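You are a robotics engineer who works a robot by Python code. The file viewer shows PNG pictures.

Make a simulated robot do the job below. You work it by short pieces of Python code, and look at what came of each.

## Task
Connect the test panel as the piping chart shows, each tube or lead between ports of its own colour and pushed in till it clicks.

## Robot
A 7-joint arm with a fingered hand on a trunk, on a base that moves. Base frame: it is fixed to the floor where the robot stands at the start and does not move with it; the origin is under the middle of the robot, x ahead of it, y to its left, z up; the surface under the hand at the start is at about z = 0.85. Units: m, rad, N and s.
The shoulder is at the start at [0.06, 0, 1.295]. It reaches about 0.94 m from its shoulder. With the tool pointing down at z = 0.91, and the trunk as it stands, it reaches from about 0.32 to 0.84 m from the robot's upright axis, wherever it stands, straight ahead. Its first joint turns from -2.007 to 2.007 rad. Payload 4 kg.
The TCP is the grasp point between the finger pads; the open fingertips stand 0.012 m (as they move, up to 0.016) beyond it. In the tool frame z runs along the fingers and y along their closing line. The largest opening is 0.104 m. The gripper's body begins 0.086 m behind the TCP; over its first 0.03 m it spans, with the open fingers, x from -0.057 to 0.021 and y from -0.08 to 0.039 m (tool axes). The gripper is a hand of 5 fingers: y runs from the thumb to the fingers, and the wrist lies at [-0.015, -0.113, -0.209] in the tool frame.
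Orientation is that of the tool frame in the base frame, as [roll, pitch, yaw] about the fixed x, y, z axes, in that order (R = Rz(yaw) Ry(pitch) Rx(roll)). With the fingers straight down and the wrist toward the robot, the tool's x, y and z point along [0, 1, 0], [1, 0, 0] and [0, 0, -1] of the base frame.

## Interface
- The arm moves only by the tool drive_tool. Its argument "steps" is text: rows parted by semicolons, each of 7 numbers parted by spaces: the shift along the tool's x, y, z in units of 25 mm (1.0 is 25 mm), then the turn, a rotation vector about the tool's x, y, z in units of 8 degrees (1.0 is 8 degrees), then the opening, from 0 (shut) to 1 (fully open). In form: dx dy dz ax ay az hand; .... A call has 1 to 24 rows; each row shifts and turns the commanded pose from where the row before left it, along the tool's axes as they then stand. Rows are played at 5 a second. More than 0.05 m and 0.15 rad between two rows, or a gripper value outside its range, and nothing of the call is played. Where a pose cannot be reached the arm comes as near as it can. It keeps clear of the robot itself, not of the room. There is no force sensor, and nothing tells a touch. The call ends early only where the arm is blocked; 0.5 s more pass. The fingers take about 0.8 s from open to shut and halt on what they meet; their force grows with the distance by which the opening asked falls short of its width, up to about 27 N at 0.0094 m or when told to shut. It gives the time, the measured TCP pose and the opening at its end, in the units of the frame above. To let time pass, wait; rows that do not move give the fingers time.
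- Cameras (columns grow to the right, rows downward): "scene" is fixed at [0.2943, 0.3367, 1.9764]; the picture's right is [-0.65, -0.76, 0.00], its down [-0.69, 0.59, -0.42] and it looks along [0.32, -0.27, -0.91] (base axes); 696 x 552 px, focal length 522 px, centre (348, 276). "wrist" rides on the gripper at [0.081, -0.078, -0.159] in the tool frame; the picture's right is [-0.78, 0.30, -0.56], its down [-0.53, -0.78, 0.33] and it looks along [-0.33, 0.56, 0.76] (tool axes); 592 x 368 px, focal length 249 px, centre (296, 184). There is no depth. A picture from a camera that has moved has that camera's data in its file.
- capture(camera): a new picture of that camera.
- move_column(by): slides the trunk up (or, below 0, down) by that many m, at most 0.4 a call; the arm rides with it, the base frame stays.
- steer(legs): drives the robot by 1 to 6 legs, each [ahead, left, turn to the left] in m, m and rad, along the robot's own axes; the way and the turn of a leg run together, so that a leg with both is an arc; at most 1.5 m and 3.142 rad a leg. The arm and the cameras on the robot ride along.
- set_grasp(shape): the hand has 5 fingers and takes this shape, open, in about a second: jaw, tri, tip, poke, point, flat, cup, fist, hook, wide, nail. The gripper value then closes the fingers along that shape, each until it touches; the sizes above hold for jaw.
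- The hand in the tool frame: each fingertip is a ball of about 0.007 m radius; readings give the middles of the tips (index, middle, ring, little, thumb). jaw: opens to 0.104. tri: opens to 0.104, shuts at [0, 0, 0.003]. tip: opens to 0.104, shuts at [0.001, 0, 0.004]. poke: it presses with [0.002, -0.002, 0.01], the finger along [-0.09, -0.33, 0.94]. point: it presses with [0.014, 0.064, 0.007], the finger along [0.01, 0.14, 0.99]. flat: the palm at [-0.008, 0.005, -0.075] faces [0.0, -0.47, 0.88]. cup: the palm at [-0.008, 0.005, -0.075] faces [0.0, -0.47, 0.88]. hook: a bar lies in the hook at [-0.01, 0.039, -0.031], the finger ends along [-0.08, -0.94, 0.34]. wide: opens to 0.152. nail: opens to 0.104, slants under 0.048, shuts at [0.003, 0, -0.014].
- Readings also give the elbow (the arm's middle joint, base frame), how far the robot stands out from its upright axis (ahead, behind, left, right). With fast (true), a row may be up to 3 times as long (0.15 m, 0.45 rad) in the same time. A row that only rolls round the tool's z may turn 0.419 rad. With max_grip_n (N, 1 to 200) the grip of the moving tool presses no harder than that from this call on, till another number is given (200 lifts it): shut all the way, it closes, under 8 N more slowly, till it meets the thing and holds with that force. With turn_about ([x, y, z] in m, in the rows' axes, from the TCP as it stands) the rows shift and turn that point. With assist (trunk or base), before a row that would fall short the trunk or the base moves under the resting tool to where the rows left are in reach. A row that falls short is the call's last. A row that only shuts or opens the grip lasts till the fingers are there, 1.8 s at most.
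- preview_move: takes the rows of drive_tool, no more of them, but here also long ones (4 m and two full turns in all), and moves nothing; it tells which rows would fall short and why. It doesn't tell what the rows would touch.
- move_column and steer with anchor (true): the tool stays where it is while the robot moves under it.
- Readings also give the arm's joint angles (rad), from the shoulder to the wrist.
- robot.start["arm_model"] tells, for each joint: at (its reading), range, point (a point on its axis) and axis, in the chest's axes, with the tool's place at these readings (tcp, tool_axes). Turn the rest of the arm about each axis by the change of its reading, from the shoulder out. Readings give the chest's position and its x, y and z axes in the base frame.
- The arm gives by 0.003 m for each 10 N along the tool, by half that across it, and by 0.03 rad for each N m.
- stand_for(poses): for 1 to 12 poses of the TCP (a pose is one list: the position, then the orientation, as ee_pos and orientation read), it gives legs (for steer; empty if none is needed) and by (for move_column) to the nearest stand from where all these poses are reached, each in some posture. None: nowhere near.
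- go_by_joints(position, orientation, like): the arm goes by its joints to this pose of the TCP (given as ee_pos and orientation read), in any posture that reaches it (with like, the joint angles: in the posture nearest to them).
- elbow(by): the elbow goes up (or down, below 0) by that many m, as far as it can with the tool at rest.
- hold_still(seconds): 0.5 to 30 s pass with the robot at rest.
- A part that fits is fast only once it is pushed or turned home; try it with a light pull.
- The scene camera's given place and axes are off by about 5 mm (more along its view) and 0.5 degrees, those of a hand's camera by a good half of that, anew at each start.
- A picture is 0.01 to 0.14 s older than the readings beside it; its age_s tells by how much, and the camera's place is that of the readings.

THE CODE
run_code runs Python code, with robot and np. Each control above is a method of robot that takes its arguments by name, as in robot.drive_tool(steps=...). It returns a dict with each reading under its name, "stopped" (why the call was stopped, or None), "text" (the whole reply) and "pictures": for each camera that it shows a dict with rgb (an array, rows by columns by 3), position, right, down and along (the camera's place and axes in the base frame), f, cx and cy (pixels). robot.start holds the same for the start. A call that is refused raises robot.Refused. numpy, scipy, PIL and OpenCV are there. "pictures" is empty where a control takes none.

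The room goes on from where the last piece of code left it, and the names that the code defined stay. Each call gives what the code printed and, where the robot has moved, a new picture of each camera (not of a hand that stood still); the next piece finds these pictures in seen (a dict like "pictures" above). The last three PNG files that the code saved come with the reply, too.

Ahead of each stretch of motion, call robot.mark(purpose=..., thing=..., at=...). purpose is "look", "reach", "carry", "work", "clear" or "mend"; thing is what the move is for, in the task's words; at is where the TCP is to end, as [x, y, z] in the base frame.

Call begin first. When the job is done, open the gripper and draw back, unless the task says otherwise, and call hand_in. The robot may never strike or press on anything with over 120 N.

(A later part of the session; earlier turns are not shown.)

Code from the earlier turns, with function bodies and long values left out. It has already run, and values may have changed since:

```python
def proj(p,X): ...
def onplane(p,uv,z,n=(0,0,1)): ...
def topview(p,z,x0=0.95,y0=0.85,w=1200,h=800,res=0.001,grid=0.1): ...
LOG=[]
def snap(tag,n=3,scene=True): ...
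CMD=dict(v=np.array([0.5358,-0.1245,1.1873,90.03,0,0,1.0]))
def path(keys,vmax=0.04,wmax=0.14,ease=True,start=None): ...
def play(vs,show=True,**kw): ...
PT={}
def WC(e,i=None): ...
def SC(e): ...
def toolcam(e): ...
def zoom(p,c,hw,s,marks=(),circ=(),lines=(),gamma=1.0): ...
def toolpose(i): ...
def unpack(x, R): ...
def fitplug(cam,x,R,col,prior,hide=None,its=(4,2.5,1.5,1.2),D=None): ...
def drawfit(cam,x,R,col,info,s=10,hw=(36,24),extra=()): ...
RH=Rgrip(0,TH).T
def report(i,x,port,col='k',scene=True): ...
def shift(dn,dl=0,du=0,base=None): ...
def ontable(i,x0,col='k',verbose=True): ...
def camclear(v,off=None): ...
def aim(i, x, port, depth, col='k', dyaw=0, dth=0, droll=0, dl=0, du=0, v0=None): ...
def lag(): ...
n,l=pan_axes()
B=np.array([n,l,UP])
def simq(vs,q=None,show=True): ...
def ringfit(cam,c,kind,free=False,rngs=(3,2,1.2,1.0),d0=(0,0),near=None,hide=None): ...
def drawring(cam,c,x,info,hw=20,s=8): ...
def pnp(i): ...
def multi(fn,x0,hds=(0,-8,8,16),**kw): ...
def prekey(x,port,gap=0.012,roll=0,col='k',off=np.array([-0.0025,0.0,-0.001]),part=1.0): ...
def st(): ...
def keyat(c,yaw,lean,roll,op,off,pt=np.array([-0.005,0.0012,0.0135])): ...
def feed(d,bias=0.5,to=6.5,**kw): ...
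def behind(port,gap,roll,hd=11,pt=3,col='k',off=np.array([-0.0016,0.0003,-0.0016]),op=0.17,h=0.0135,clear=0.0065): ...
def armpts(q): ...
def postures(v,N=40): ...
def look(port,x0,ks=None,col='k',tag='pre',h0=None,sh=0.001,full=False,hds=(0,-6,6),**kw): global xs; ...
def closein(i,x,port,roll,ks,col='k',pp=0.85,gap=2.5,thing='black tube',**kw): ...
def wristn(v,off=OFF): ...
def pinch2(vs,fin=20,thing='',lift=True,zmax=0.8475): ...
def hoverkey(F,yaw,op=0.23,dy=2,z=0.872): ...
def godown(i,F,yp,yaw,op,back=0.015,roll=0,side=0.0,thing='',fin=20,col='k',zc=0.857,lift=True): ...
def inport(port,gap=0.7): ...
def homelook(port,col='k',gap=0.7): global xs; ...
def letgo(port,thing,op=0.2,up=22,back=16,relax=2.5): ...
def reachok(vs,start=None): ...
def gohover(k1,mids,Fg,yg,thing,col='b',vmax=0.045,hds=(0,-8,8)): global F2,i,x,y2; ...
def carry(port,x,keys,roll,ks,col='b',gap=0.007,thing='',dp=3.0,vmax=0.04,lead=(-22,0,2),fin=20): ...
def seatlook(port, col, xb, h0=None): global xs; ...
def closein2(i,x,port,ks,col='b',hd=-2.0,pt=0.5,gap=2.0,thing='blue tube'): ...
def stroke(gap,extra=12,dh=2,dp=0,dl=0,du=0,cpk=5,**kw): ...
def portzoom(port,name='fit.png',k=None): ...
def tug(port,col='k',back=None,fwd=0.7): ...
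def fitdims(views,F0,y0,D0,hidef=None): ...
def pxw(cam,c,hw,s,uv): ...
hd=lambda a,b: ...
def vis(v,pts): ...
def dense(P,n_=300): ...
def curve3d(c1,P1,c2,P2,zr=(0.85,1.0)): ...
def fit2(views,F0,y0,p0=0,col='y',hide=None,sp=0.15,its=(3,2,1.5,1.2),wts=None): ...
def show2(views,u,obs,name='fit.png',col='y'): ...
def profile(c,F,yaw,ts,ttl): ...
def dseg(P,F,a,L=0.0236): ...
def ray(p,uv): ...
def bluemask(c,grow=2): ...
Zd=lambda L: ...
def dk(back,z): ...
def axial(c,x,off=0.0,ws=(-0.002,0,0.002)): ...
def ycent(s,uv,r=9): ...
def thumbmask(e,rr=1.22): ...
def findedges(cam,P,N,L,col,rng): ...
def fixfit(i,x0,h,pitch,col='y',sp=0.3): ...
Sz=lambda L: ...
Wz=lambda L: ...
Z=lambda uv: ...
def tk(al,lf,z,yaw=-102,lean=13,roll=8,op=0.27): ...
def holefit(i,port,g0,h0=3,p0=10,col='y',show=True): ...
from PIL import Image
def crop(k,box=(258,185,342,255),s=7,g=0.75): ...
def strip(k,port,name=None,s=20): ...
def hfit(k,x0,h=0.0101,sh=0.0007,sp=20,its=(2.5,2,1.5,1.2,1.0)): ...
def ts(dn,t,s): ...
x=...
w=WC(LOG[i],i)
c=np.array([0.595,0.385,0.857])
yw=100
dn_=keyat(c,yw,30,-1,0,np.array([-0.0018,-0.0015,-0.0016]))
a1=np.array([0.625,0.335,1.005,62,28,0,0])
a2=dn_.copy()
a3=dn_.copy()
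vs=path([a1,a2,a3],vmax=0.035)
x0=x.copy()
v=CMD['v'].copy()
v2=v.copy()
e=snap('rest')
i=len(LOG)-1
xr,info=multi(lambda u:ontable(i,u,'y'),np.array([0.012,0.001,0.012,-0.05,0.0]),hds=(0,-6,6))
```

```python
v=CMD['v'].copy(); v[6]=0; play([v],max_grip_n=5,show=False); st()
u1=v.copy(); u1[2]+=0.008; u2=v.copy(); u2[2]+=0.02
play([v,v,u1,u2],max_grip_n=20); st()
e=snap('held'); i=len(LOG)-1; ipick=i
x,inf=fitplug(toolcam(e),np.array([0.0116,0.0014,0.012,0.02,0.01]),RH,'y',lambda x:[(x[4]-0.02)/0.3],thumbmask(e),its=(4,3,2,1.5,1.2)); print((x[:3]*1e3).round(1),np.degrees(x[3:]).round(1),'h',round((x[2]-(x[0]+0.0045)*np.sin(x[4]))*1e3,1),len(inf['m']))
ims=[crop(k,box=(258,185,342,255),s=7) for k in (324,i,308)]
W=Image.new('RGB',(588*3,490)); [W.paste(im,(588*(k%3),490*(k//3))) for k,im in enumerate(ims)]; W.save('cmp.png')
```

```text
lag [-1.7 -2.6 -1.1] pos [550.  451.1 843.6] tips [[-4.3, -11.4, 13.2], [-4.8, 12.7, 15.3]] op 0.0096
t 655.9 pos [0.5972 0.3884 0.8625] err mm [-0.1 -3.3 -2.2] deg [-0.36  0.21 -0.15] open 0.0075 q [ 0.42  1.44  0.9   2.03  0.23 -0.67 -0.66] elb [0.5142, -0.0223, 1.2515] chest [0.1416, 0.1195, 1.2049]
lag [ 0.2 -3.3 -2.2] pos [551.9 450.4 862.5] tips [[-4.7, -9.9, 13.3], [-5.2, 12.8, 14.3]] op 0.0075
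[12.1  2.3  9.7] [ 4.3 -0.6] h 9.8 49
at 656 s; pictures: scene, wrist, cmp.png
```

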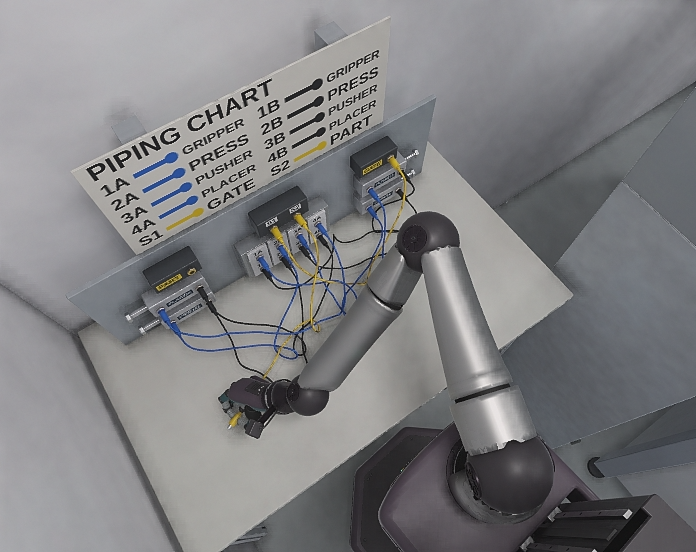

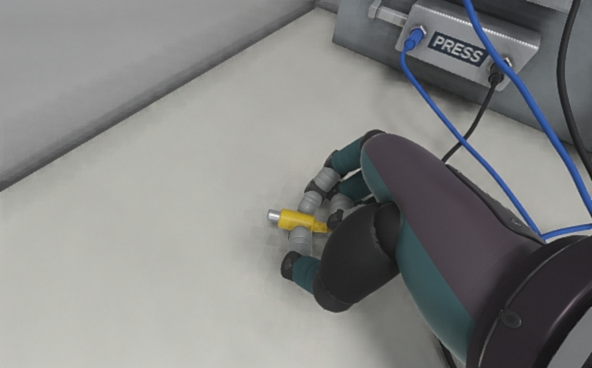

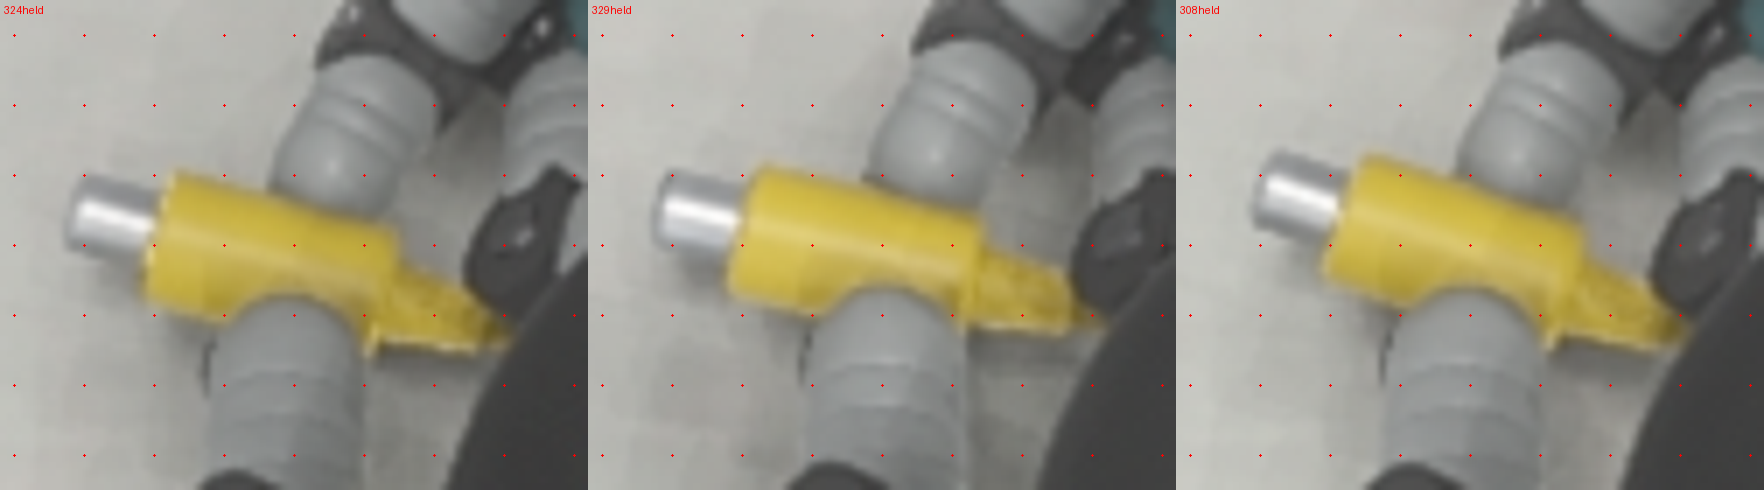

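```python
xg=np.array([0.012,0.0022,0.0118+0.016*np.sin(np.radians(6)),np.radians(2.5),np.radians(6)])
pk=prekey(xg,'PART',0.008,0,'y'); pk[3]-=2; print(pk.round(4))
keys=[np.array([0.602,0.368,0.945,90,29,0,0]),np.array([0.635,0.332,1.022,56,27,0,0]),shift(-85,2,9,base=pk)]; keys[2][3]=10; keys[2][4]=25
vs=path(keys+[shift(-25,0,2,base=pk),pk],vmax=0.03)
cc=min(camclear(v) for v in vs+[shift(25,base=pk)]); print(len(vs),cc,max(wristn(v)[0] for v in vs),simq(vs,show=False)[-1].round(2))
if cc>6 and reachok(vs+[shift(30,base=pk)]):
    robot.mark(purpose='carry',thing='second yellow lead plug to port PART',at=[float(a) for a in pk[:3]])
    play(vs,max_grip_n=20); st(); e=snap('prePART',n=5); i=len(LOG)-1
    for hh,pp in ((2,4),(2,10),(-3,8)):
        x0=np.array([0.012,0.0012+0.016*np.radians(hh),0.0118+0.016*np.radians(pp),np.radians(hh),np.radians(pp)]); x,inf=hfit(i,x0,h=0.0118,its=(4,3,2,1.5,1.2,1))
    d,F,a=report(i,x,'PART','y',False)
    ims=[strip(i,'PART')[0],drawfit(toolcam(e),x,RH,'y',inf,s=12,hw=(36,23))]
    W=Image.new('RGB',(880*2,560)); [W.paste(im,(880*(k%2),560*(k//2))) for k,im in enumerate(ims)]; W.save('cmp.png')
```

```text
[  0.7956   0.2839   1.0535 -10.6669  23.9943   0.       0.    ]
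18 19.9 0.668 [-0.27  1.02  0.48  1.1   2.02 -1.52 -0.32]
t 660.0 pos [0.795  0.2817 1.0521] err mm [-0.6 -2.2 -1.4] deg [-0.2  -0.03  0.16] open 0.0069 q [-0.05  1.18  0.99  1.12  1.61 -1.76 -0.25] elb [0.5219, 0.1374, 1.3403] chest [0.1414, 0.1214, 1.2053]
lag [-0.3 -2.2 -1.4] pos [ 760.1  365.7 1052.1] tips [[-4.7, -9.9, 13.3], [-5.2, 12.8, 14.3]] op 0.0069
330 [11.9  3.6 13.7] [4.7 7.6] y at pinch 2.3 {'end': (5, 0.02), 'body': (21, 0.19), 'front': (6, -0.11), 'tip': (16, 0.04), 'rim': (5, 0.02)}
330 [11.9  3.6 13.7] [4.7 7.6] y at pinch 2.3 {'end': (5, 0.02), 'body': (21, 0.19), 'front': (6, -0.11), 'tip': (16, 0.04), 'rim': (5, 0.02)}
330 [11.9  3.6 13.7] [4.7 7.6] y at pinch 2.3 {'end': (5, 0.02), 'body': (21, 0.19), 'front': (6, -0.11), 'tip': (16, 0.04), 'rim': (5, 0.02)}
tip end - hole (in, left, up) mm [-7.3  0.6 -0.7]  heading/pitch deg [0.4 1.7]
330 t dir [ 0.    0.9  -0.43] los [0.   0.43 0.9 ]
at 662 s; pictures: scene, wrist, cmp.png
```

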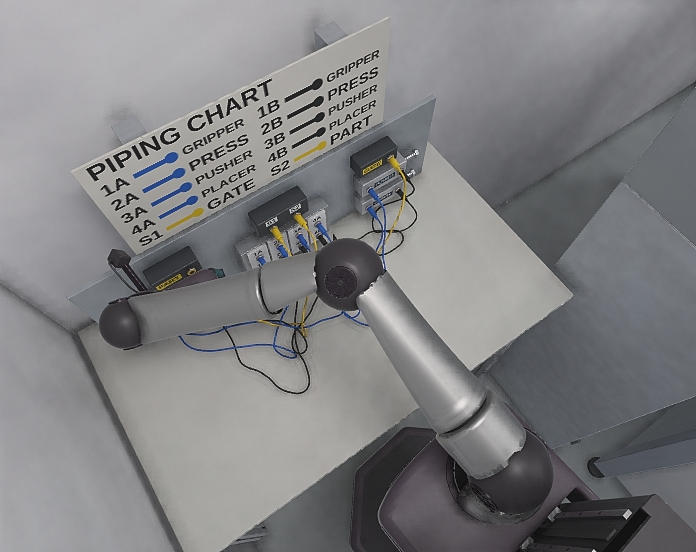

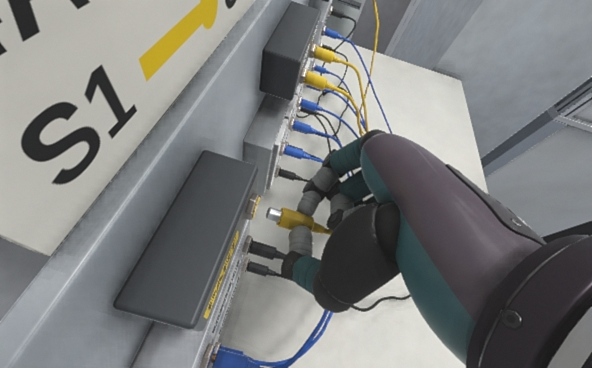

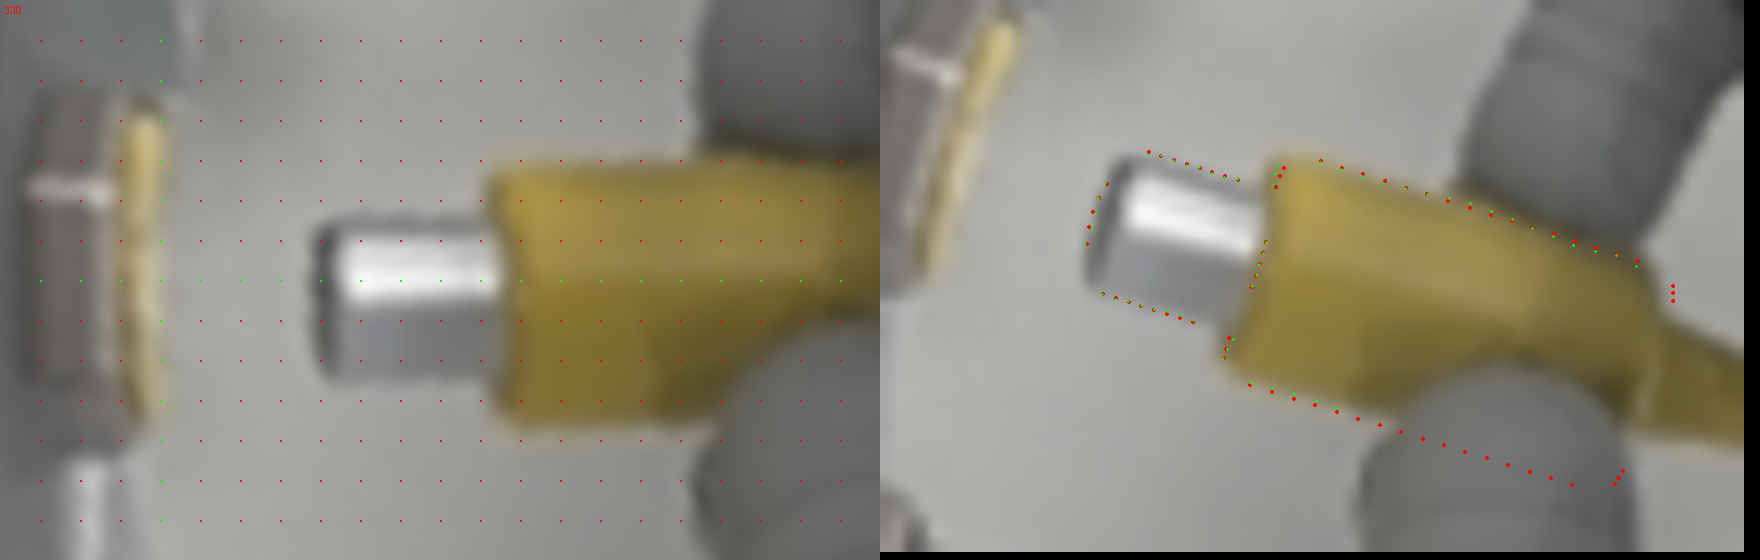

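```python
ims=[crop(k,box=(258,185,342,255),s=7) for k in (329,330,310,308,320,275)]
W=Image.new('RGB',(588*3,490*2)); [W.paste(im,(588*(k%3),490*(k//3))) for k,im in enumerate(ims)]; W.save('cmp.png')
w=WC(LOG[i],i); xx_,info=ringfit(w,PT['PART'],'yel',rngs=(3,2,1.2,1)); print(xx_,info['n'],info['rms']); drawring(w,PT['PART'],xx_,info).save('ring.png')
xx,inf=fitplug(toolcam(LOG[i]),x,RH,'y',lambda x:[(x[4]-0.1)/0.3],thumbmask(LOG[i]),its=(3,2,1.5,1.2)); print((xx[:3]*1e3).round(1),np.degrees(xx[3:]).round(1),'h',round((xx[2]-(xx[0]+0.0045)*np.sin(xx[4]))*1e3,1))
holefit(320,'S2',6.9,-4,0,show=False);
```

```text
[ 0.1422 -1.0802  7.491   1.2968] 46 0.3039810410257939
[12.5  1.9 10.1] [5.6 8.4] h 7.6
gap 8.2 front off [2.6 2. ] heading/pitch [-15.4 -11.4] {'body': (14, -0.04), 'front': (3, -0.12), 'tip': (13, -0.44), 'rim': (5, 0.1)}
in hand [ 6.8  0.9 16.3] tips [[-3.4, -9.7, 14.2], [-4.9, 12.2, 16.0]] pinch off axis (l,z) [3.4 2.2]
at 662 s; pictures: cmp.png, ring.png
```

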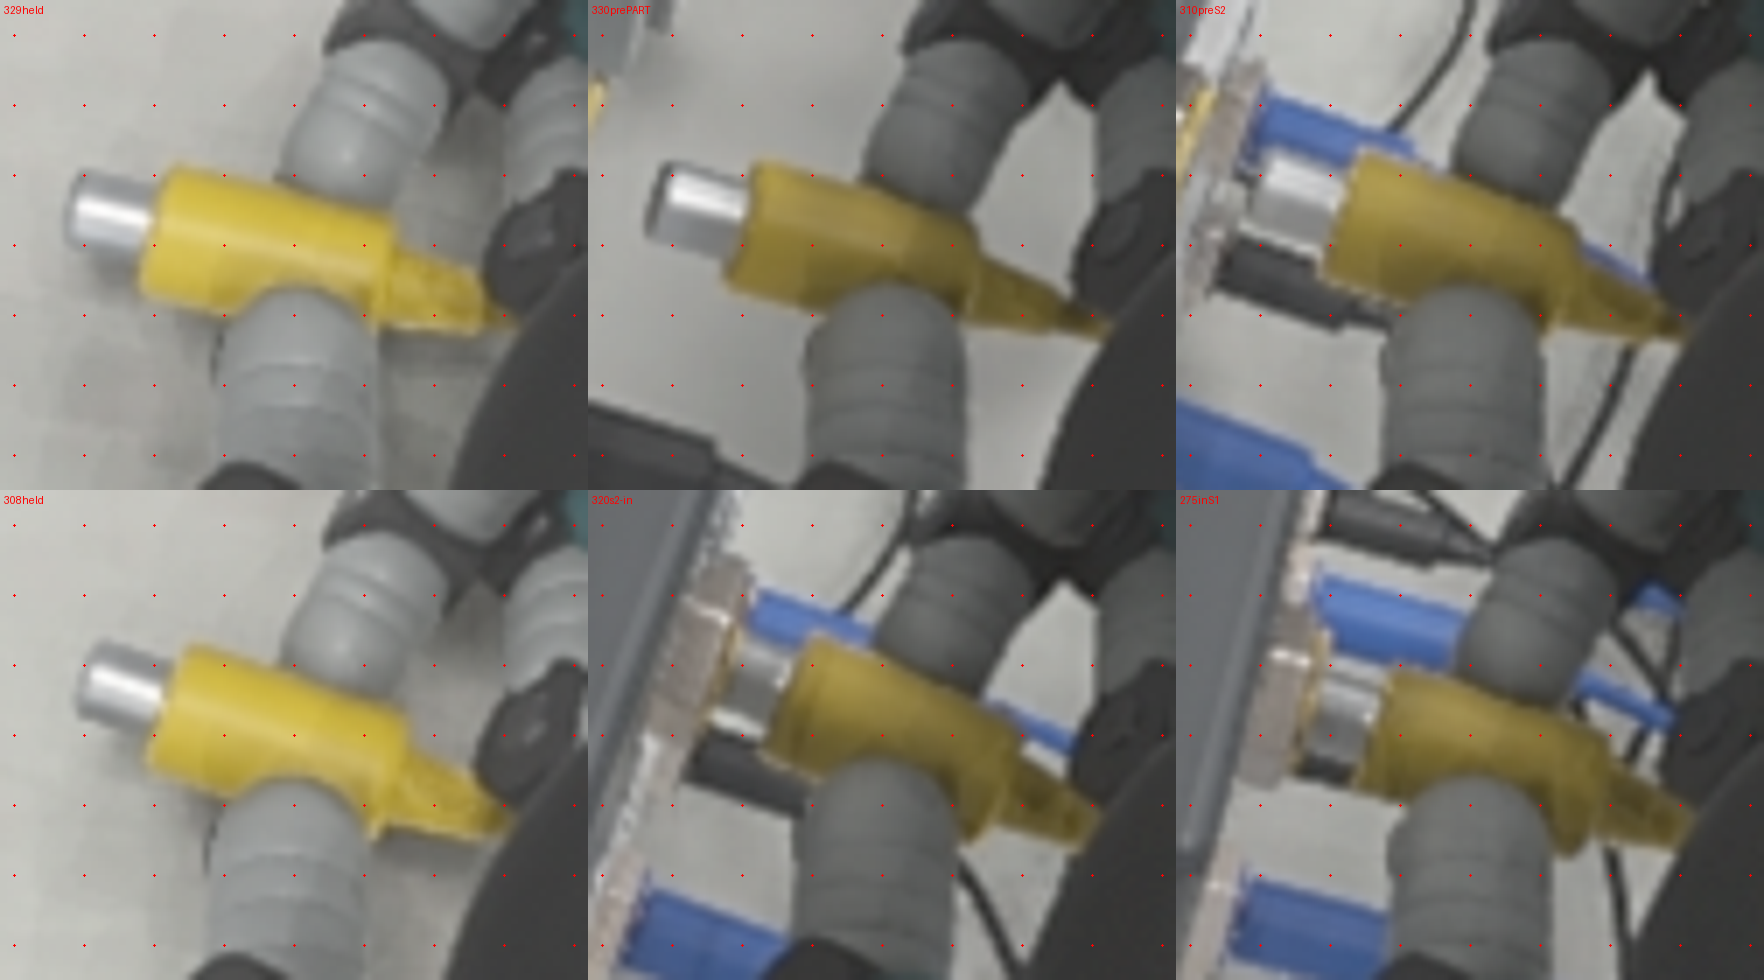

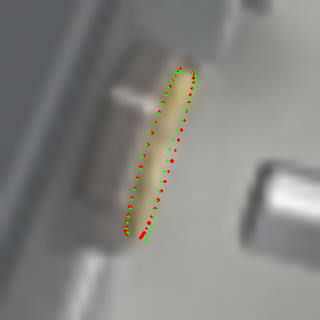

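```python
def ringcorr(i,port,d):
    w=WC(LOG[i],i); P=PT[port]; xx_,info=ringfit(w,P,'yel',rngs=(3,2,1.2,1))
    los=w['position']-P; los-=n*(los@n); los/=np.linalg.norm(los); t=np.cross(los,n)
    J=np.stack([proj(w,P+t*1e-3)-proj(w,P),proj(w,P+n*1e-3)-proj(w,P)],1); c=np.linalg.solve(J,xx_[:2])
    d2=d-B@(t*c[0]+n*c[1])*1e-3; print('ring t,n',c.round(2),info['n'],round(info['rms'],2),'-> d',(d2*1e3).round(1),'t',round(d2@(B@t)*1e3,2),'s',round(d2@(B@los)*1e3,2)); return d2
x,inf=hfit(i,x,h=0.0103); d,F,a=report(i,x,'PART','y',False); d2=ringcorr(i,'PART',d)
p,R=toolpose(i); aa=B@(R@unpack(x,RH)[1]); h_,p_=np.degrees([aa[1],aa[2]])
v=aim(i,x,'PART',-1.8,'y',-3-h_,0.5-p_,dl=((d-d2)*1e3)[1]*0.8,du=((d-d2)*1e3)[2]*0.8); print(v.round(4),(B@(v[:3]-CMD['v'][:3])*1e3).round(1),camclear(shift(20,base=v)))
robot.mark(purpose='work',thing='second yellow lead plug into port PART',at=[float(a) for a in shift(13,base=v)[:3]])
play(path([v],vmax=0.008),show=False); st()
e=snap('prePART',n=5); i=len(LOG)-1; x,inf=hfit(i,x,h=0.0103); d,F,a=report(i,x,'PART','y',False); d2=ringcorr(i,'PART',d)
ims=[strip(i,'PART')[0],drawfit(toolcam(e),x,RH,'y',inf,s=12,hw=(36,23))]
W=Image.new('RGB',(880*2,560)); [W.paste(im,(880*(k%2),560*(k//2))) for k,im in enumerate(ims)]; W.save('cmp.png')
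```

```text
330 [12.1  3.  12.4] [5.1 8. ] y at pinch 1.6 {'end': (5, -0.04), 'body': (21, 0.11), 'front': (6, -0.01), 'tip': (16, -0.01), 'rim': (5, 0.03)}
tip end - hole (in, left, up) mm [-7.3  0.  -1.8]  heading/pitch deg [0.8 2.2]
ring t,n [-0.74  0.14] 46 0.3 -> d [-7.5  0.7 -2.2] t 1.56 s -1.64
[  0.8008   0.2843   1.0562 -14.4678  22.3336   0.       0.    ] [5.1 1.  2.8] 8.7
lag [-1.2 -2.1 -1.8] pos [ 764.3  366.8 1054.4] tips [[-3.3, -10.0, 14.1], [-6.0, 13.4, 14.8]] op 0.0065
331 [12.9  1.6 14.2] [-1.1 13.8] y at pinch 1.9 {'end': (5, -0.08), 'body': (23, 0.16), 'front': (5, 0.15), 'tip': (16, -0.06), 'rim': (5, 0.12)}
tip end - hole (in, left, up) mm [-1.7 -1.8  3.3]  heading/pitch deg [-8.8  6. ]
Traceback (most recent call last):
  File "code428", line 11, in <module>
    e=snap('prePART',n=5); i=len(LOG)-1; x,inf=hfit(i,x,h=0.0103); d,F,a=report(i,x,'PART','y',False); d2=ringcorr(i,'PART',d)
                                                                                                          ~~~~~~~~^^^^^^^^^^^^
  File "code428", line 4, in ringcorr
    J=np.stack([proj(w,P+t*1e-3)-proj(w,P),proj(w,P+n*1e-3)-proj(w,P)],1); c=np.linalg.solve(J,xx_[:2])
                                                                                               ~~~^^^^
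TypeError: 'NoneType' object is not subscriptable
at 664 s; pictures: scene, wrist
```

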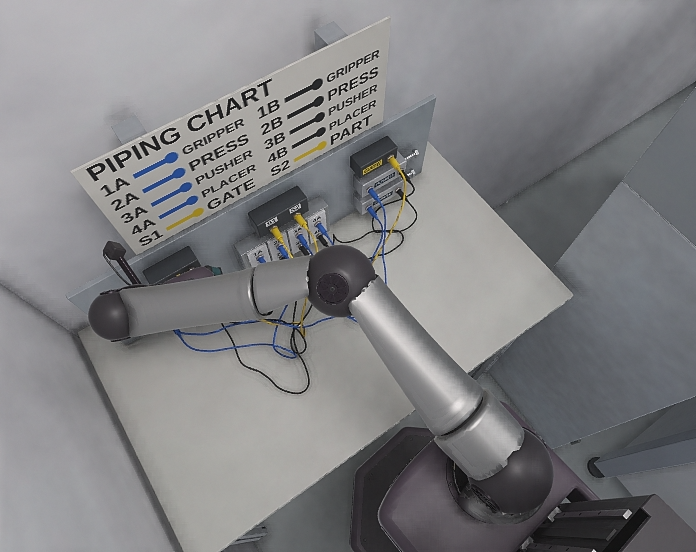

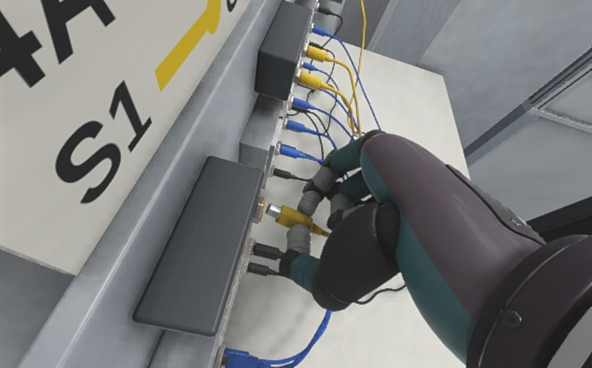

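```python
e=snap('prePART',n=5); i=len(LOG)-1; x,inf=hfit(i,x,h=0.0103); d,F,a=report(i,x,'PART','y',False)
ims=[strip(i,'PART')[0],drawfit(toolcam(e),x,RH,'y',inf,s=12,hw=(36,23)),crop(330,s=7),crop(i,s=7)]
W=Image.new('RGB',(880*2,560*2)); [W.paste(im,(880*(k%2),560*(k//2))) for k,im in enumerate(ims)]; W.save('cmp.png')
Image.fromarray(e['w']['rgb']).resize((1184,736),Image.BICUBIC).save('w.png')
```

```text
332 [12.9  1.5 14.1] [-1.5 13.4] y at pinch 1.9 {'end': (5, -0.12), 'body': (23, 0.18), 'front': (6, 0.21), 'tip': (15, -0.08), 'rim': (5, 0.11)}
tip end - hole (in, left, up) mm [-1.7 -1.9  3.1]  heading/pitch deg [-9.1  5.6]
332 t dir [ 0.    0.9  -0.43] los [0.   0.43 0.9 ]
at 664 s; pictures: cmp.png, w.png
```

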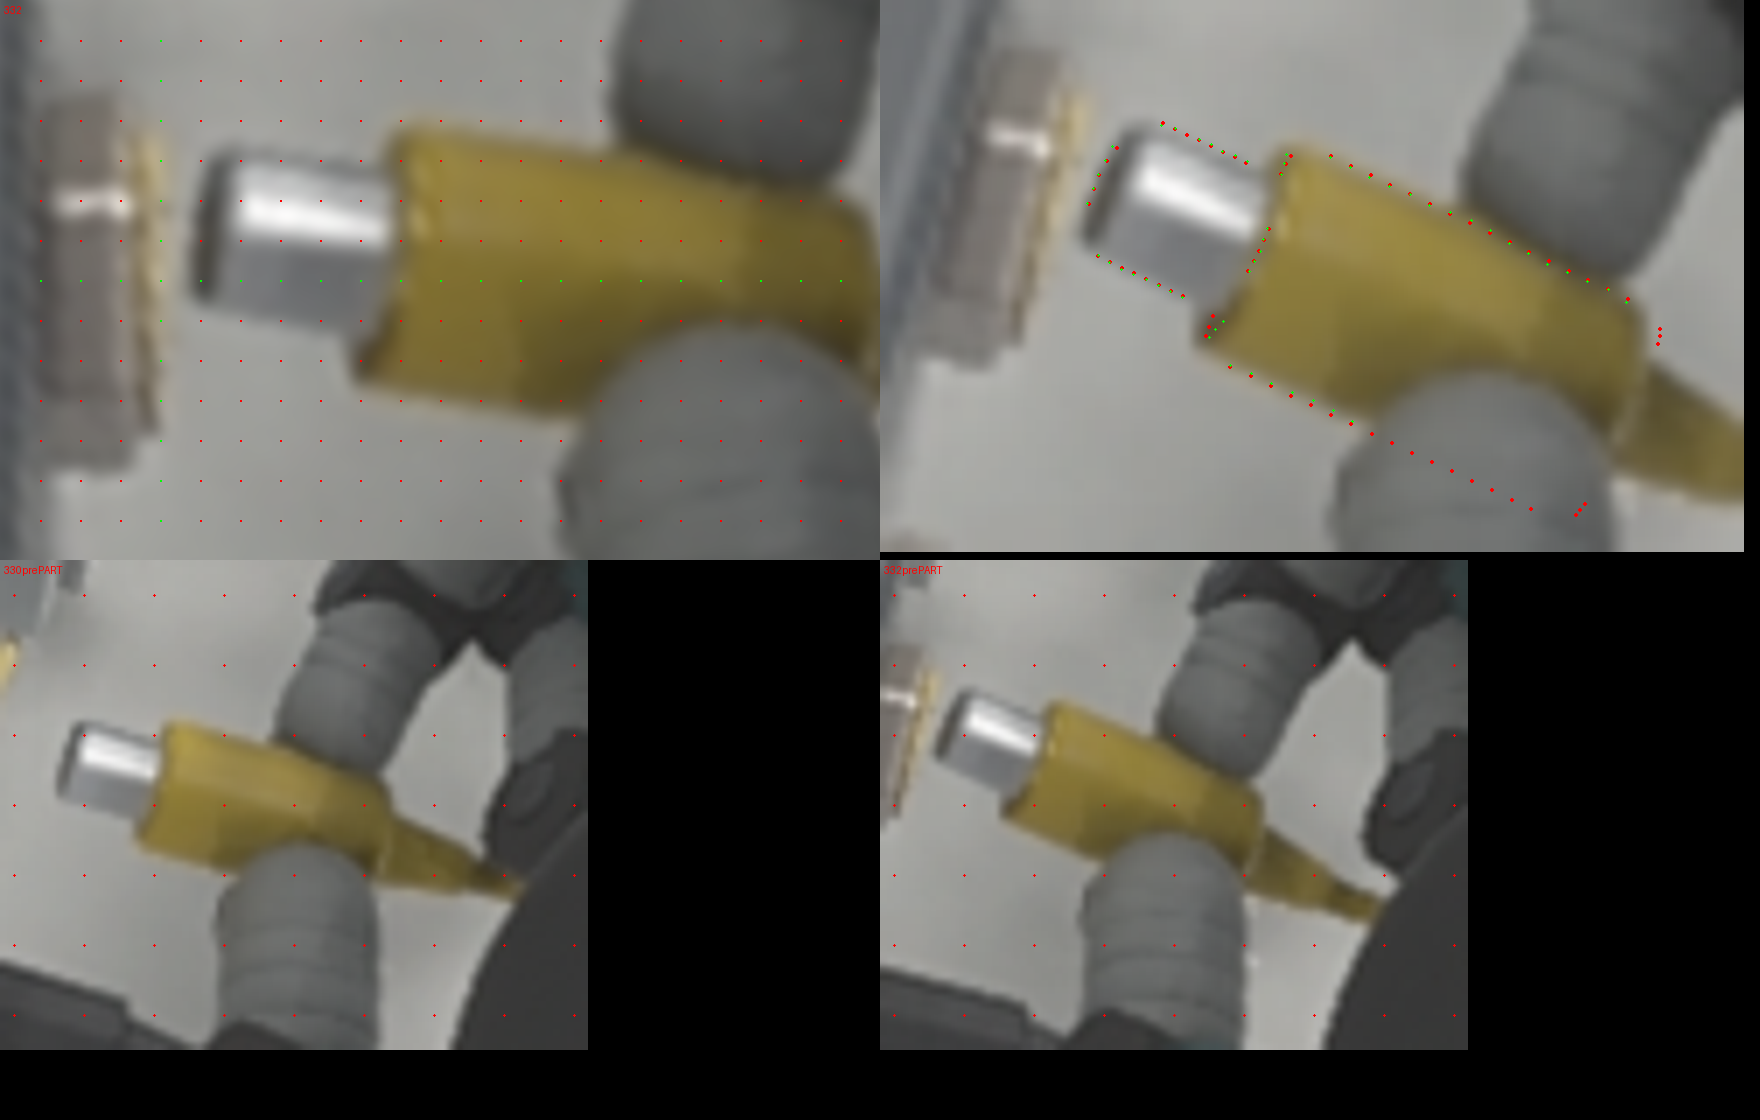

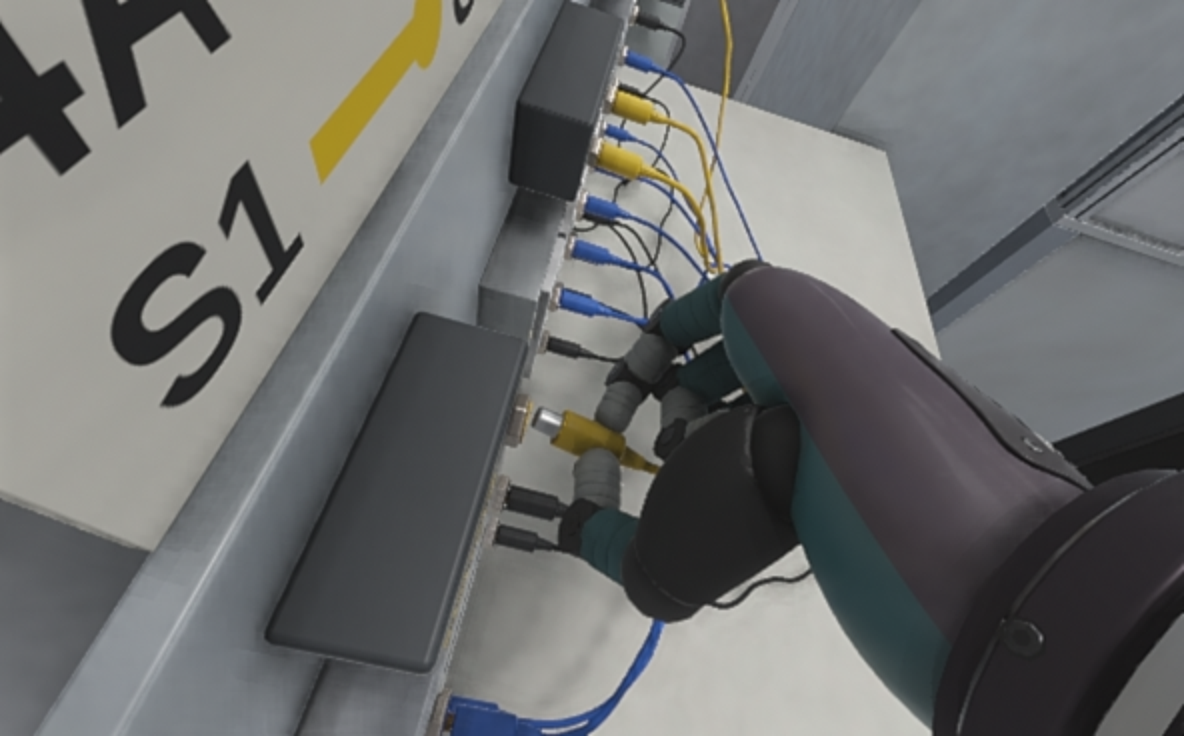

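```python
from scipy.ndimage import gaussian_filter
G0=dict(rt=4.28,lt=9.94,ct=1.0,rb=6.78,lb=23.3,cf=0.6,cr=0.8,r1=4.3,r2=2.9,lr=12.,sy=0.6,sh=0.5,sc=1.2)
def cast(o,D,F,a,G):
    # surfaces of revolution, mm; z forward from the body's front
    prof=[(G['lt'],0),(G['lt'],G['rt']-G['ct']),(G['lt']-G['ct'],G['rt']),(0,G['rt']),(0,G['rb']-G['cf']),(-G['cf'],G['rb']),(-G['lb']+G['cr'],G['rb']),(-G['lb'],G['rb']-G['cr']),(-G['lb'],G['r1']),(-G['lb']-G['lr'],G['r2'])]
    e2=np.cross(a,o-F); e2/=np.linalg.norm(e2); e1=np.cross(e2,a); M=np.array([e1,e2,a]); q=M@(o-F)*1e3; d=D@M.T
    T=np.full(len(d),np.inf); C=np.full(len(d),-1)
    for k,((z0,r0),(z1,r1)) in enumerate(zip(prof[:-1],prof[1:])):
        if z0==z1:
            t=(z0-q[2])/np.where(abs(d[:,2])<1e-9,1e-9,d[:,2]); rr=np.hypot(q[0]+t*d[:,0],q[1]+t*d[:,1]); ok=(rr>=min(r0,r1))&(rr<=max(r0,r1))&(t>0)&(t<T); T[ok]=t[ok]; C[ok]=k
        else:
            s=(r1-r0)/(z1-z0); R0=r0+s*(q[2]-z0); A=d[:,0]**2+d[:,1]**2-(s*d[:,2])**2; Bq=q[0]*d[:,0]+q[1]*d[:,1]-R0*s*d[:,2]; Cq=q[0]**2+q[1]**2-R0**2; di=Bq**2-A*Cq; sq=np.sqrt(np.maximum(di,0))
            for t in ((-Bq-sq)/A,(-Bq+sq)/A):
                z=q[2]+t*d[:,2]; ok=(di>0)&(z<=z0)&(z>=z1)&(t>0)&(t<T); T[ok]=t[ok]; C[ok]=k
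    X=q+np.where(np.isfinite(T),T,0)[:,None]*d
    return C,np.clip(X[:,1]/np.maximum(np.hypot(X[:,0],X[:,1]),1e-6),-1,1),X[:,2]
SS=5
class PF:
    def __init__(s,k,x0,ex=None):
        e=LOG[k]; s.c=c=toolcam(e); F,a=unpack(x0,RH); U=proj(c,np.array([F+a*0.012,F-a*0.034])); s.x0=int(U[:,0].min()-9); s.y0=int(U[:,1].min()-14); s.w=int(U[:,0].max()+8)-s.x0; s.h=int(U[:,1].max()+15)-s.y0
        X,Y=np.meshgrid(s.x0+(np.arange(s.w*SS)+.5)/SS,s.y0+(np.arange(s.h*SS)+.5)/SS)
        s.D=(np.array(c['along'])+((X-c['cx'])/c['f'])[...,None]*c['right']+((Y-c['cy'])/c['f'])[...,None]*c['down']).reshape(-1,3); s.X=(X-X.mean())/30; s.Y=(Y-Y.mean())/30
        a_=e['w']['rgb'][s.y0:s.y0+s.h,s.x0:s.x0+s.w].astype(float); s.Yc=a_@[.299,.587,.114]; s.Cb=(s.Yc-a_[...,2])*0.56; s.rgb=a_
        px=np.stack(np.meshgrid(s.x0+np.arange(s.w)+.5,s.y0+np.arange(s.h)+.5),-1).reshape(-1,2); u0=proj(c,F); ax=proj(c,F+a*0.005)-u0; sc=np.linalg.norm(ax)/5; ax/=np.linalg.norm(ax)
        z=(px-u0)@ax/sc; t=(px-u0)@[-ax[1],ax[0]]/sc; s.z=z; s.t=t
        m=((z>-5.5)&(z<11.7)&(abs(t)<np.where(z>3.5,7,9)))
        if ex: m&=~ex(z,t)
        s.m=m
    def design(s,x,G):
        F,a=unpack(x,RH); C,sn,z=cast(np.array(s.c['position']),s.D,F,a,G); sh=(s.h*SS,s.w*SS); bs=[]; bg=(C<0).reshape(sh)
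        for f in (1,s.X,s.Y): bs.append(bg*f)
        def hats(mask,nh,ax=False):
            for j in np.linspace(-1,1,nh):
                hh=mask*np.maximum(0,1-abs(sn-j)*(nh-1)/2); bs.append(hh.reshape(sh))
            if ax: bs.append((mask*z/10).reshape(sh)); bs.append((mask*z/10*sn).reshape(sh))
        bs.append((C==0).reshape(sh)*1.); hats(C==1,3); hats(C==2,11,True); hats(C==3,2); hats(C==4,3); hats(C==5,6,True)
        A=np.array(bs,float).reshape(len(bs),s.h,SS,s.w,SS).mean((2,4))
        g=lambda sg:gaussian_filter(A,(0,sg,sg),mode='nearest')
        Ay=g(G['sy']); Ay=Ay+G['sh']*(Ay-gaussian_filter(Ay,(0,1.1,1.1),mode='nearest'))
        return Ay.reshape(len(A),-1).T,g(G['sc']).reshape(len(A),-1).T
    def res(s,x,G,full=False):
        out=[]; im=[]
        for A,b,w in zip(s.design(x,G),(s.Yc,s.Cb),(1/3.,1/1.5)):
            b=b.ravel(); Am=A[s.m]; mu=b[s.m].mean(); c0=np.r_[mu,0,0,np.full(A.shape[1]-3,mu)]; c0[3+4+11:3+4+13]=0; c0[-2:]=0
            co=c0+np.linalg.solve(Am.T@Am+0.004*np.eye(A.shape[1]),Am.T@(b[s.m]-Am@c0)); out.append((Am@co-b[s.m])*w); im.append((A@co).reshape(s.h,s.w))
        return (np.concatenate(out),im) if full else np.concatenate(out)
def num(f,u,st,its=8):
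    u=np.array(u,float); r=f(u)
    for _ in range(its):
        J=np.stack([(f(u+np.eye(len(u))[j]*st[j])-f(u-np.eye(len(u))[j]*st[j]))/2 for j in range(len(u))],1); du=-np.linalg.solve(J.T@J+0.5*np.eye(len(u)),J.T@r)
        for a_ in (1,0.5,0.25):
            r2=f(u+a_*du*st)
            if r2@r2<r@r: u=u+a_*du*st; r=r2; break
        else: break
    return u,r,np.sqrt(np.diag(np.linalg.inv(J.T@J+1e-6*np.eye(len(u))))*(r@r/len(r)))*st
import time; t0=time.time()
keysG=['rt','lt','ct','rb','cf','sy','sh','sc']
x328=np.array([0.0116,0.0014,0.0129,np.radians(1.8),0.0]); pf=PF(328,x328)
def f(u):
    G=dict(G0); G.update(dict(zip(keysG,u[3:]))); return pf.res(np.array([u[0],u[1],0.0129,u[2],0.003]),G)
u,r,sd=num(f,[*x328[[0,1,3]],*[G0[k] for k in keysG]],np.array([1e-4,1e-4,0.01,.1,.1,.15,.1,.15,.05,.1,.1])); print(u.round(4),sd.round(4),r.std(),time.time()-t0)
G1=dict(G0); G1.update(dict(zip(keysG,u[3:])))
def showpf(pf,x,G):
    r,im=pf.res(x,G,True); m=pf.m.reshape(pf.h,pf.w); A=np.hstack([pf.Yc,np.where(m,im[0],0),np.where(m,128+4*(im[0]-pf.Yc),0)]); return Image.fromarray(np.clip(A,0,255).astype(np.uint8)).resize((A.shape[1]*8,A.shape[0]*8),Image.NEAREST)
showpf(pf,np.array([u[0],u[1],0.0129,u[2],0.003]),G1).save('pf.png')
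```

```text
[ 0.012   0.0011  0.02    4.4828  8.9438  1.1875  6.9168  1.0224  0.6558 -0.1766  1.1333] [0.     0.     0.0035 0.0564 0.106  0.1312 0.0573 0.085  0.0516 0.1472 0.0422] 1.3573339546317114 21.0908305644989
at 664 s; pictures: pf.png
```

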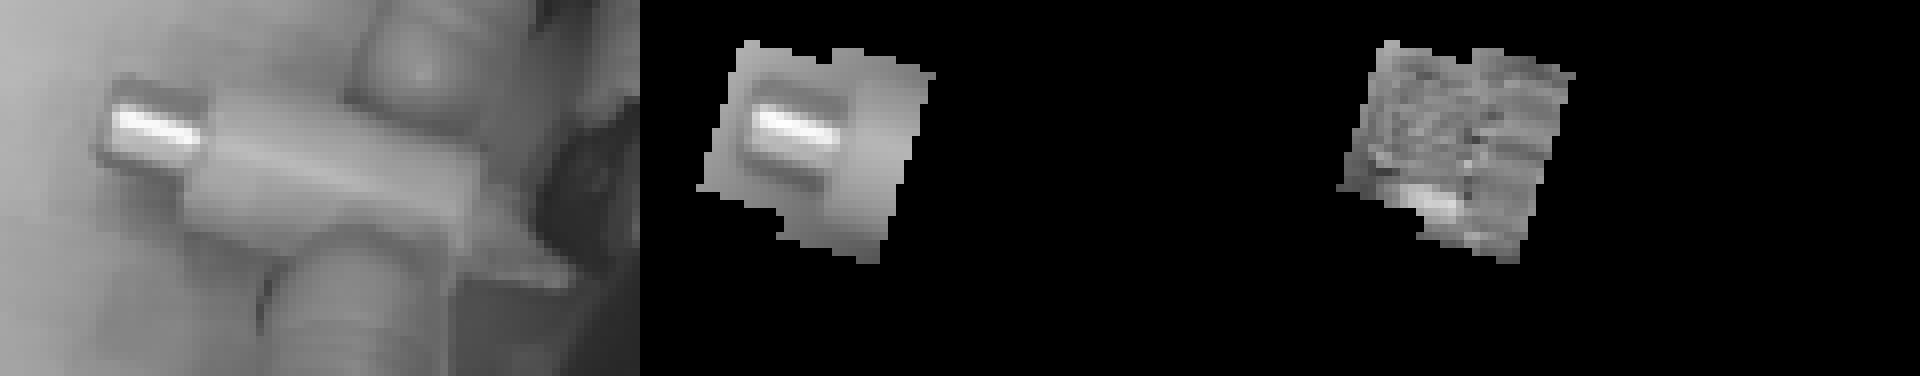

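```python
def mk(u,h): return np.array([u[0],u[1],h+(u[0]+0.004)*np.sin(u[3]),u[2],u[3]])
P0={330:[0.0121,0.003,np.radians(5.1),np.radians(8)],332:[0.0129,0.0015,np.radians(-1.5),np.radians(13.4)]}
pfs={k:PF(k,mk(v,0.0103)) for k,v in P0.items()}
G=dict(G0); G.update(rt=4.3,lt=9.7,ct=1.1,rb=6.8,cf=0.8,sy=0.6,sh=0.1,sc=1.13)
t0=time.time()
for rep in range(3):
    for k in P0:
        u,r,sd=num(lambda u:pfs[k].res(mk(u,0.0103),G),P0[k],np.array([1e-4,1e-4,0.01,0.02]),its=5); P0[k]=u; print(k,(u[:2]*1e3).round(2),np.degrees(u[2:]).round(1),np.degrees(sd[2:]).round(1),r.std().round(3))
    if rep==2: break
    def f(g):
        GG=dict(G); GG.update(dict(zip(keysG,g[:8]))); return np.concatenate([pfs[k].res(mk(P0[k]+[g[8],0,0,g[9]],0.0103),GG) for k in P0])
    g,r,sd=num(f,[G[k] for k in keysG]+[0,0],np.array([.1,.1,.15,.1,.15,.05,.1,.1,1e-4,0.02]),its=3); G.update(dict(zip(keysG,g[:8]))); print({k:round(G[k],2) for k in keysG},g[8:],sd.round(3),time.time()-t0)
    for k in P0: P0[k]=P0[k]+[g[8],0,0,g[9]]
ims=[showpf(pfs[k],mk(P0[k],0.0103),G) for k in P0]; W=Image.new('L',(ims[0].width,ims[0].height+ims[1].height)); W.paste(ims[0],(0,0)); W.paste(ims[1],(0,ims[0].height)); W.save('pf.png')
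```

```text
330 [12.16  3.34] [ 7.5 10.1] [0.2 0.2] 1.561
332 [13.04  1.89] [ 2.1 17.3] [0.3 0.4] 2.275
{'rt': np.float64(4.43), 'lt': np.float64(9.28), 'ct': np.float64(1.67), 'rb': np.float64(6.69), 'cf': np.float64(0.81), 'sy': np.float64(0.72), 'sh': np.float64(0.64), 'sc': np.float64(1.19)} [ 0.0006 -0.0096] [0.025 0.03  0.031 0.023 0.043 0.022 0.095 0.046 0.    0.002] 25.72950291633606
330 [12.78  3.29] [7.1 9.2] [0.1 0.2] 1.047
332 [13.67  1.79] [ 0.7 15.9] [0.2 0.3] 1.637
{'rt': np.float64(4.42), 'lt': np.float64(9.22), 'ct': np.float64(1.62), 'rb': np.float64(6.68), 'cf': np.float64(0.81), 'sy': np.float64(0.72), 'sh': np.float64(0.67), 'sc': np.float64(1.2)} [0.     0.0011] [0.024 0.033 0.033 0.022 0.041 0.02  0.095 0.046 0.    0.002] 48.54017448425293
330 [12.8   3.31] [7.1 9.4] [0.1 0.2] 1.05
332 [13.68  1.79] [ 0.7 15.9] [0.2 0.3] 1.631
at 664 s; pictures: pf.png
```

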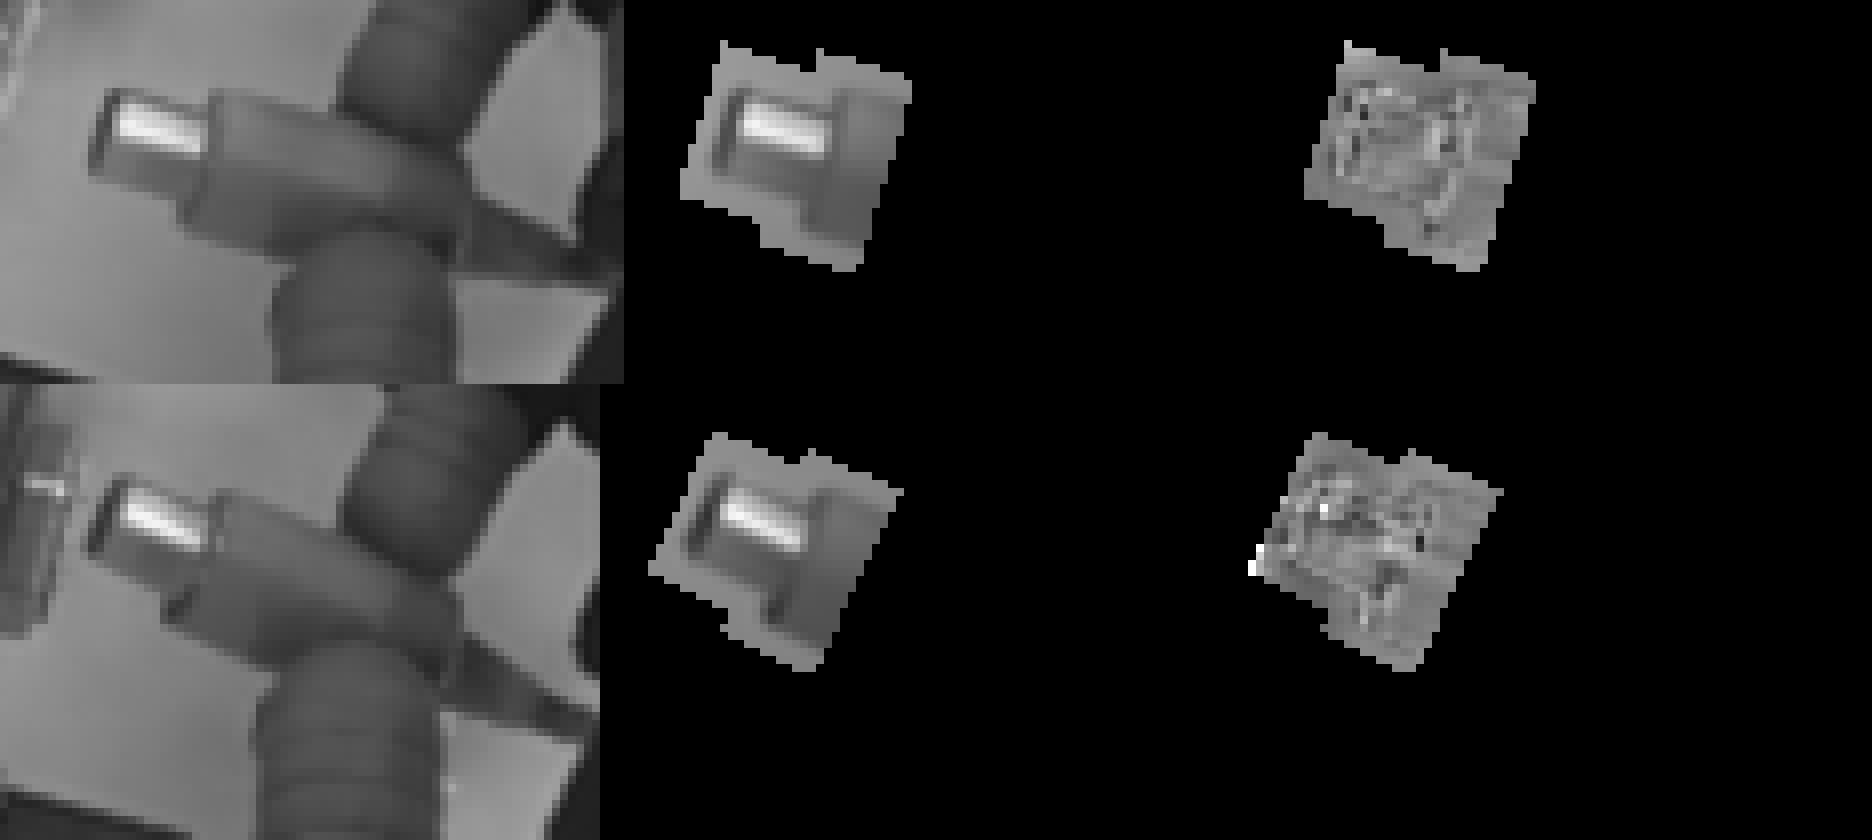

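```python
e=snap('chk',n=8); s=SC(e); zoom(s,np.array([285,325.]),(115,80),5).save('z.png')
print(lag(),CMD['v'])
```

```text
[-1.2 -2.1 -1.8] [  0.8008   0.2843   1.0562 -14.4678  22.3336   0.       0.    ]
at 664 s; pictures: z.png
```

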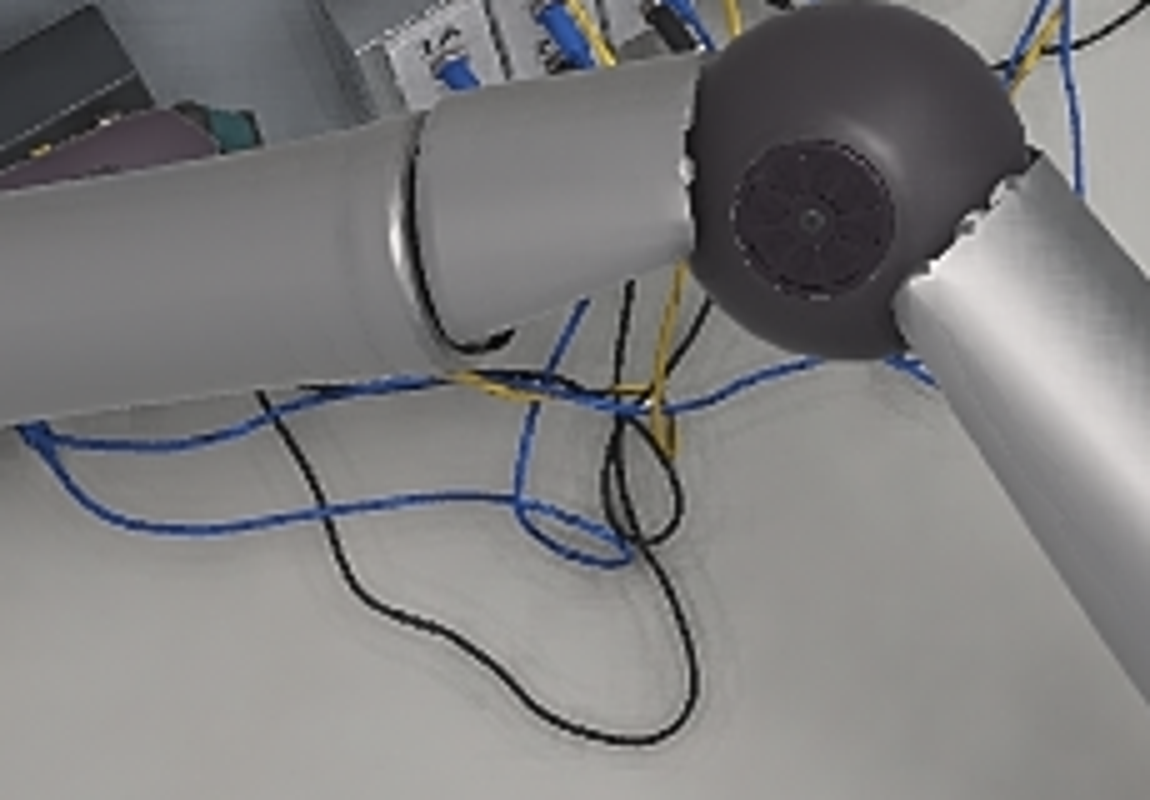

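```python
x=mk([0.01295,0.0016,np.radians(-0.7),np.radians(15)],0.0103); d,F,a=report(i,x,'PART','y',False)
v=aim(i,x,'PART',-1.0,'y',5.0,0,dl=-0.2,du=0.1); print(v.round(4),(B@(v[:3]-CMD['v'][:3])*1e3).round(1),camclear(shift(20,base=v)))
play(path([v],vmax=0.008),show=False); st()
e=snap('prePART',n=5); i=len(LOG)-1; x,inf=hfit(i,x,h=0.0103); d,F,a=report(i,x,'PART','y',False)
ims=[strip(i,'PART')[0],drawfit(toolcam(e),x,RH,'y',inf,s=12,hw=(36,23)),crop(332,s=7),crop(i,s=7)]
W=Image.new('RGB',(880*2,560*2)); [W.paste(im,(880*(k%2),560*(k//2))) for k,im in enumerate(ims)]; W.save('cmp.png')
```

```text
tip end - hole (in, left, up) mm [-1.5 -1.7  3.9]  heading/pitch deg [-8.3  7.2]
[ 0.8012  0.2836  1.0524 -9.4678 22.3336  0.      0.    ] [ 0.5 -0.7 -3.8] 15.3
lag [-0.3 -0.6 -3.1] pos [ 765.7  367.7 1049.3] tips [[-3.3, -10.0, 14.1], [-6.0, 13.4, 14.8]] op 0.0065
334 [12.7  1.6 13.9] [-1.  12.9] y at pinch 1.9 {'end': (5, -0.13), 'body': (23, 0.2), 'front': (6, 0.09), 'tip': (16, -0.02), 'rim': (5, 0.03)}
tip end - hole (in, left, up) mm [-0.9 -1.1 -1.4]  heading/pitch deg [-4.2  5.3]
334 t dir [ 0.    0.9  -0.44] los [-0.    0.44  0.9 ]
at 665 s; pictures: scene, wrist, cmp.png
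```

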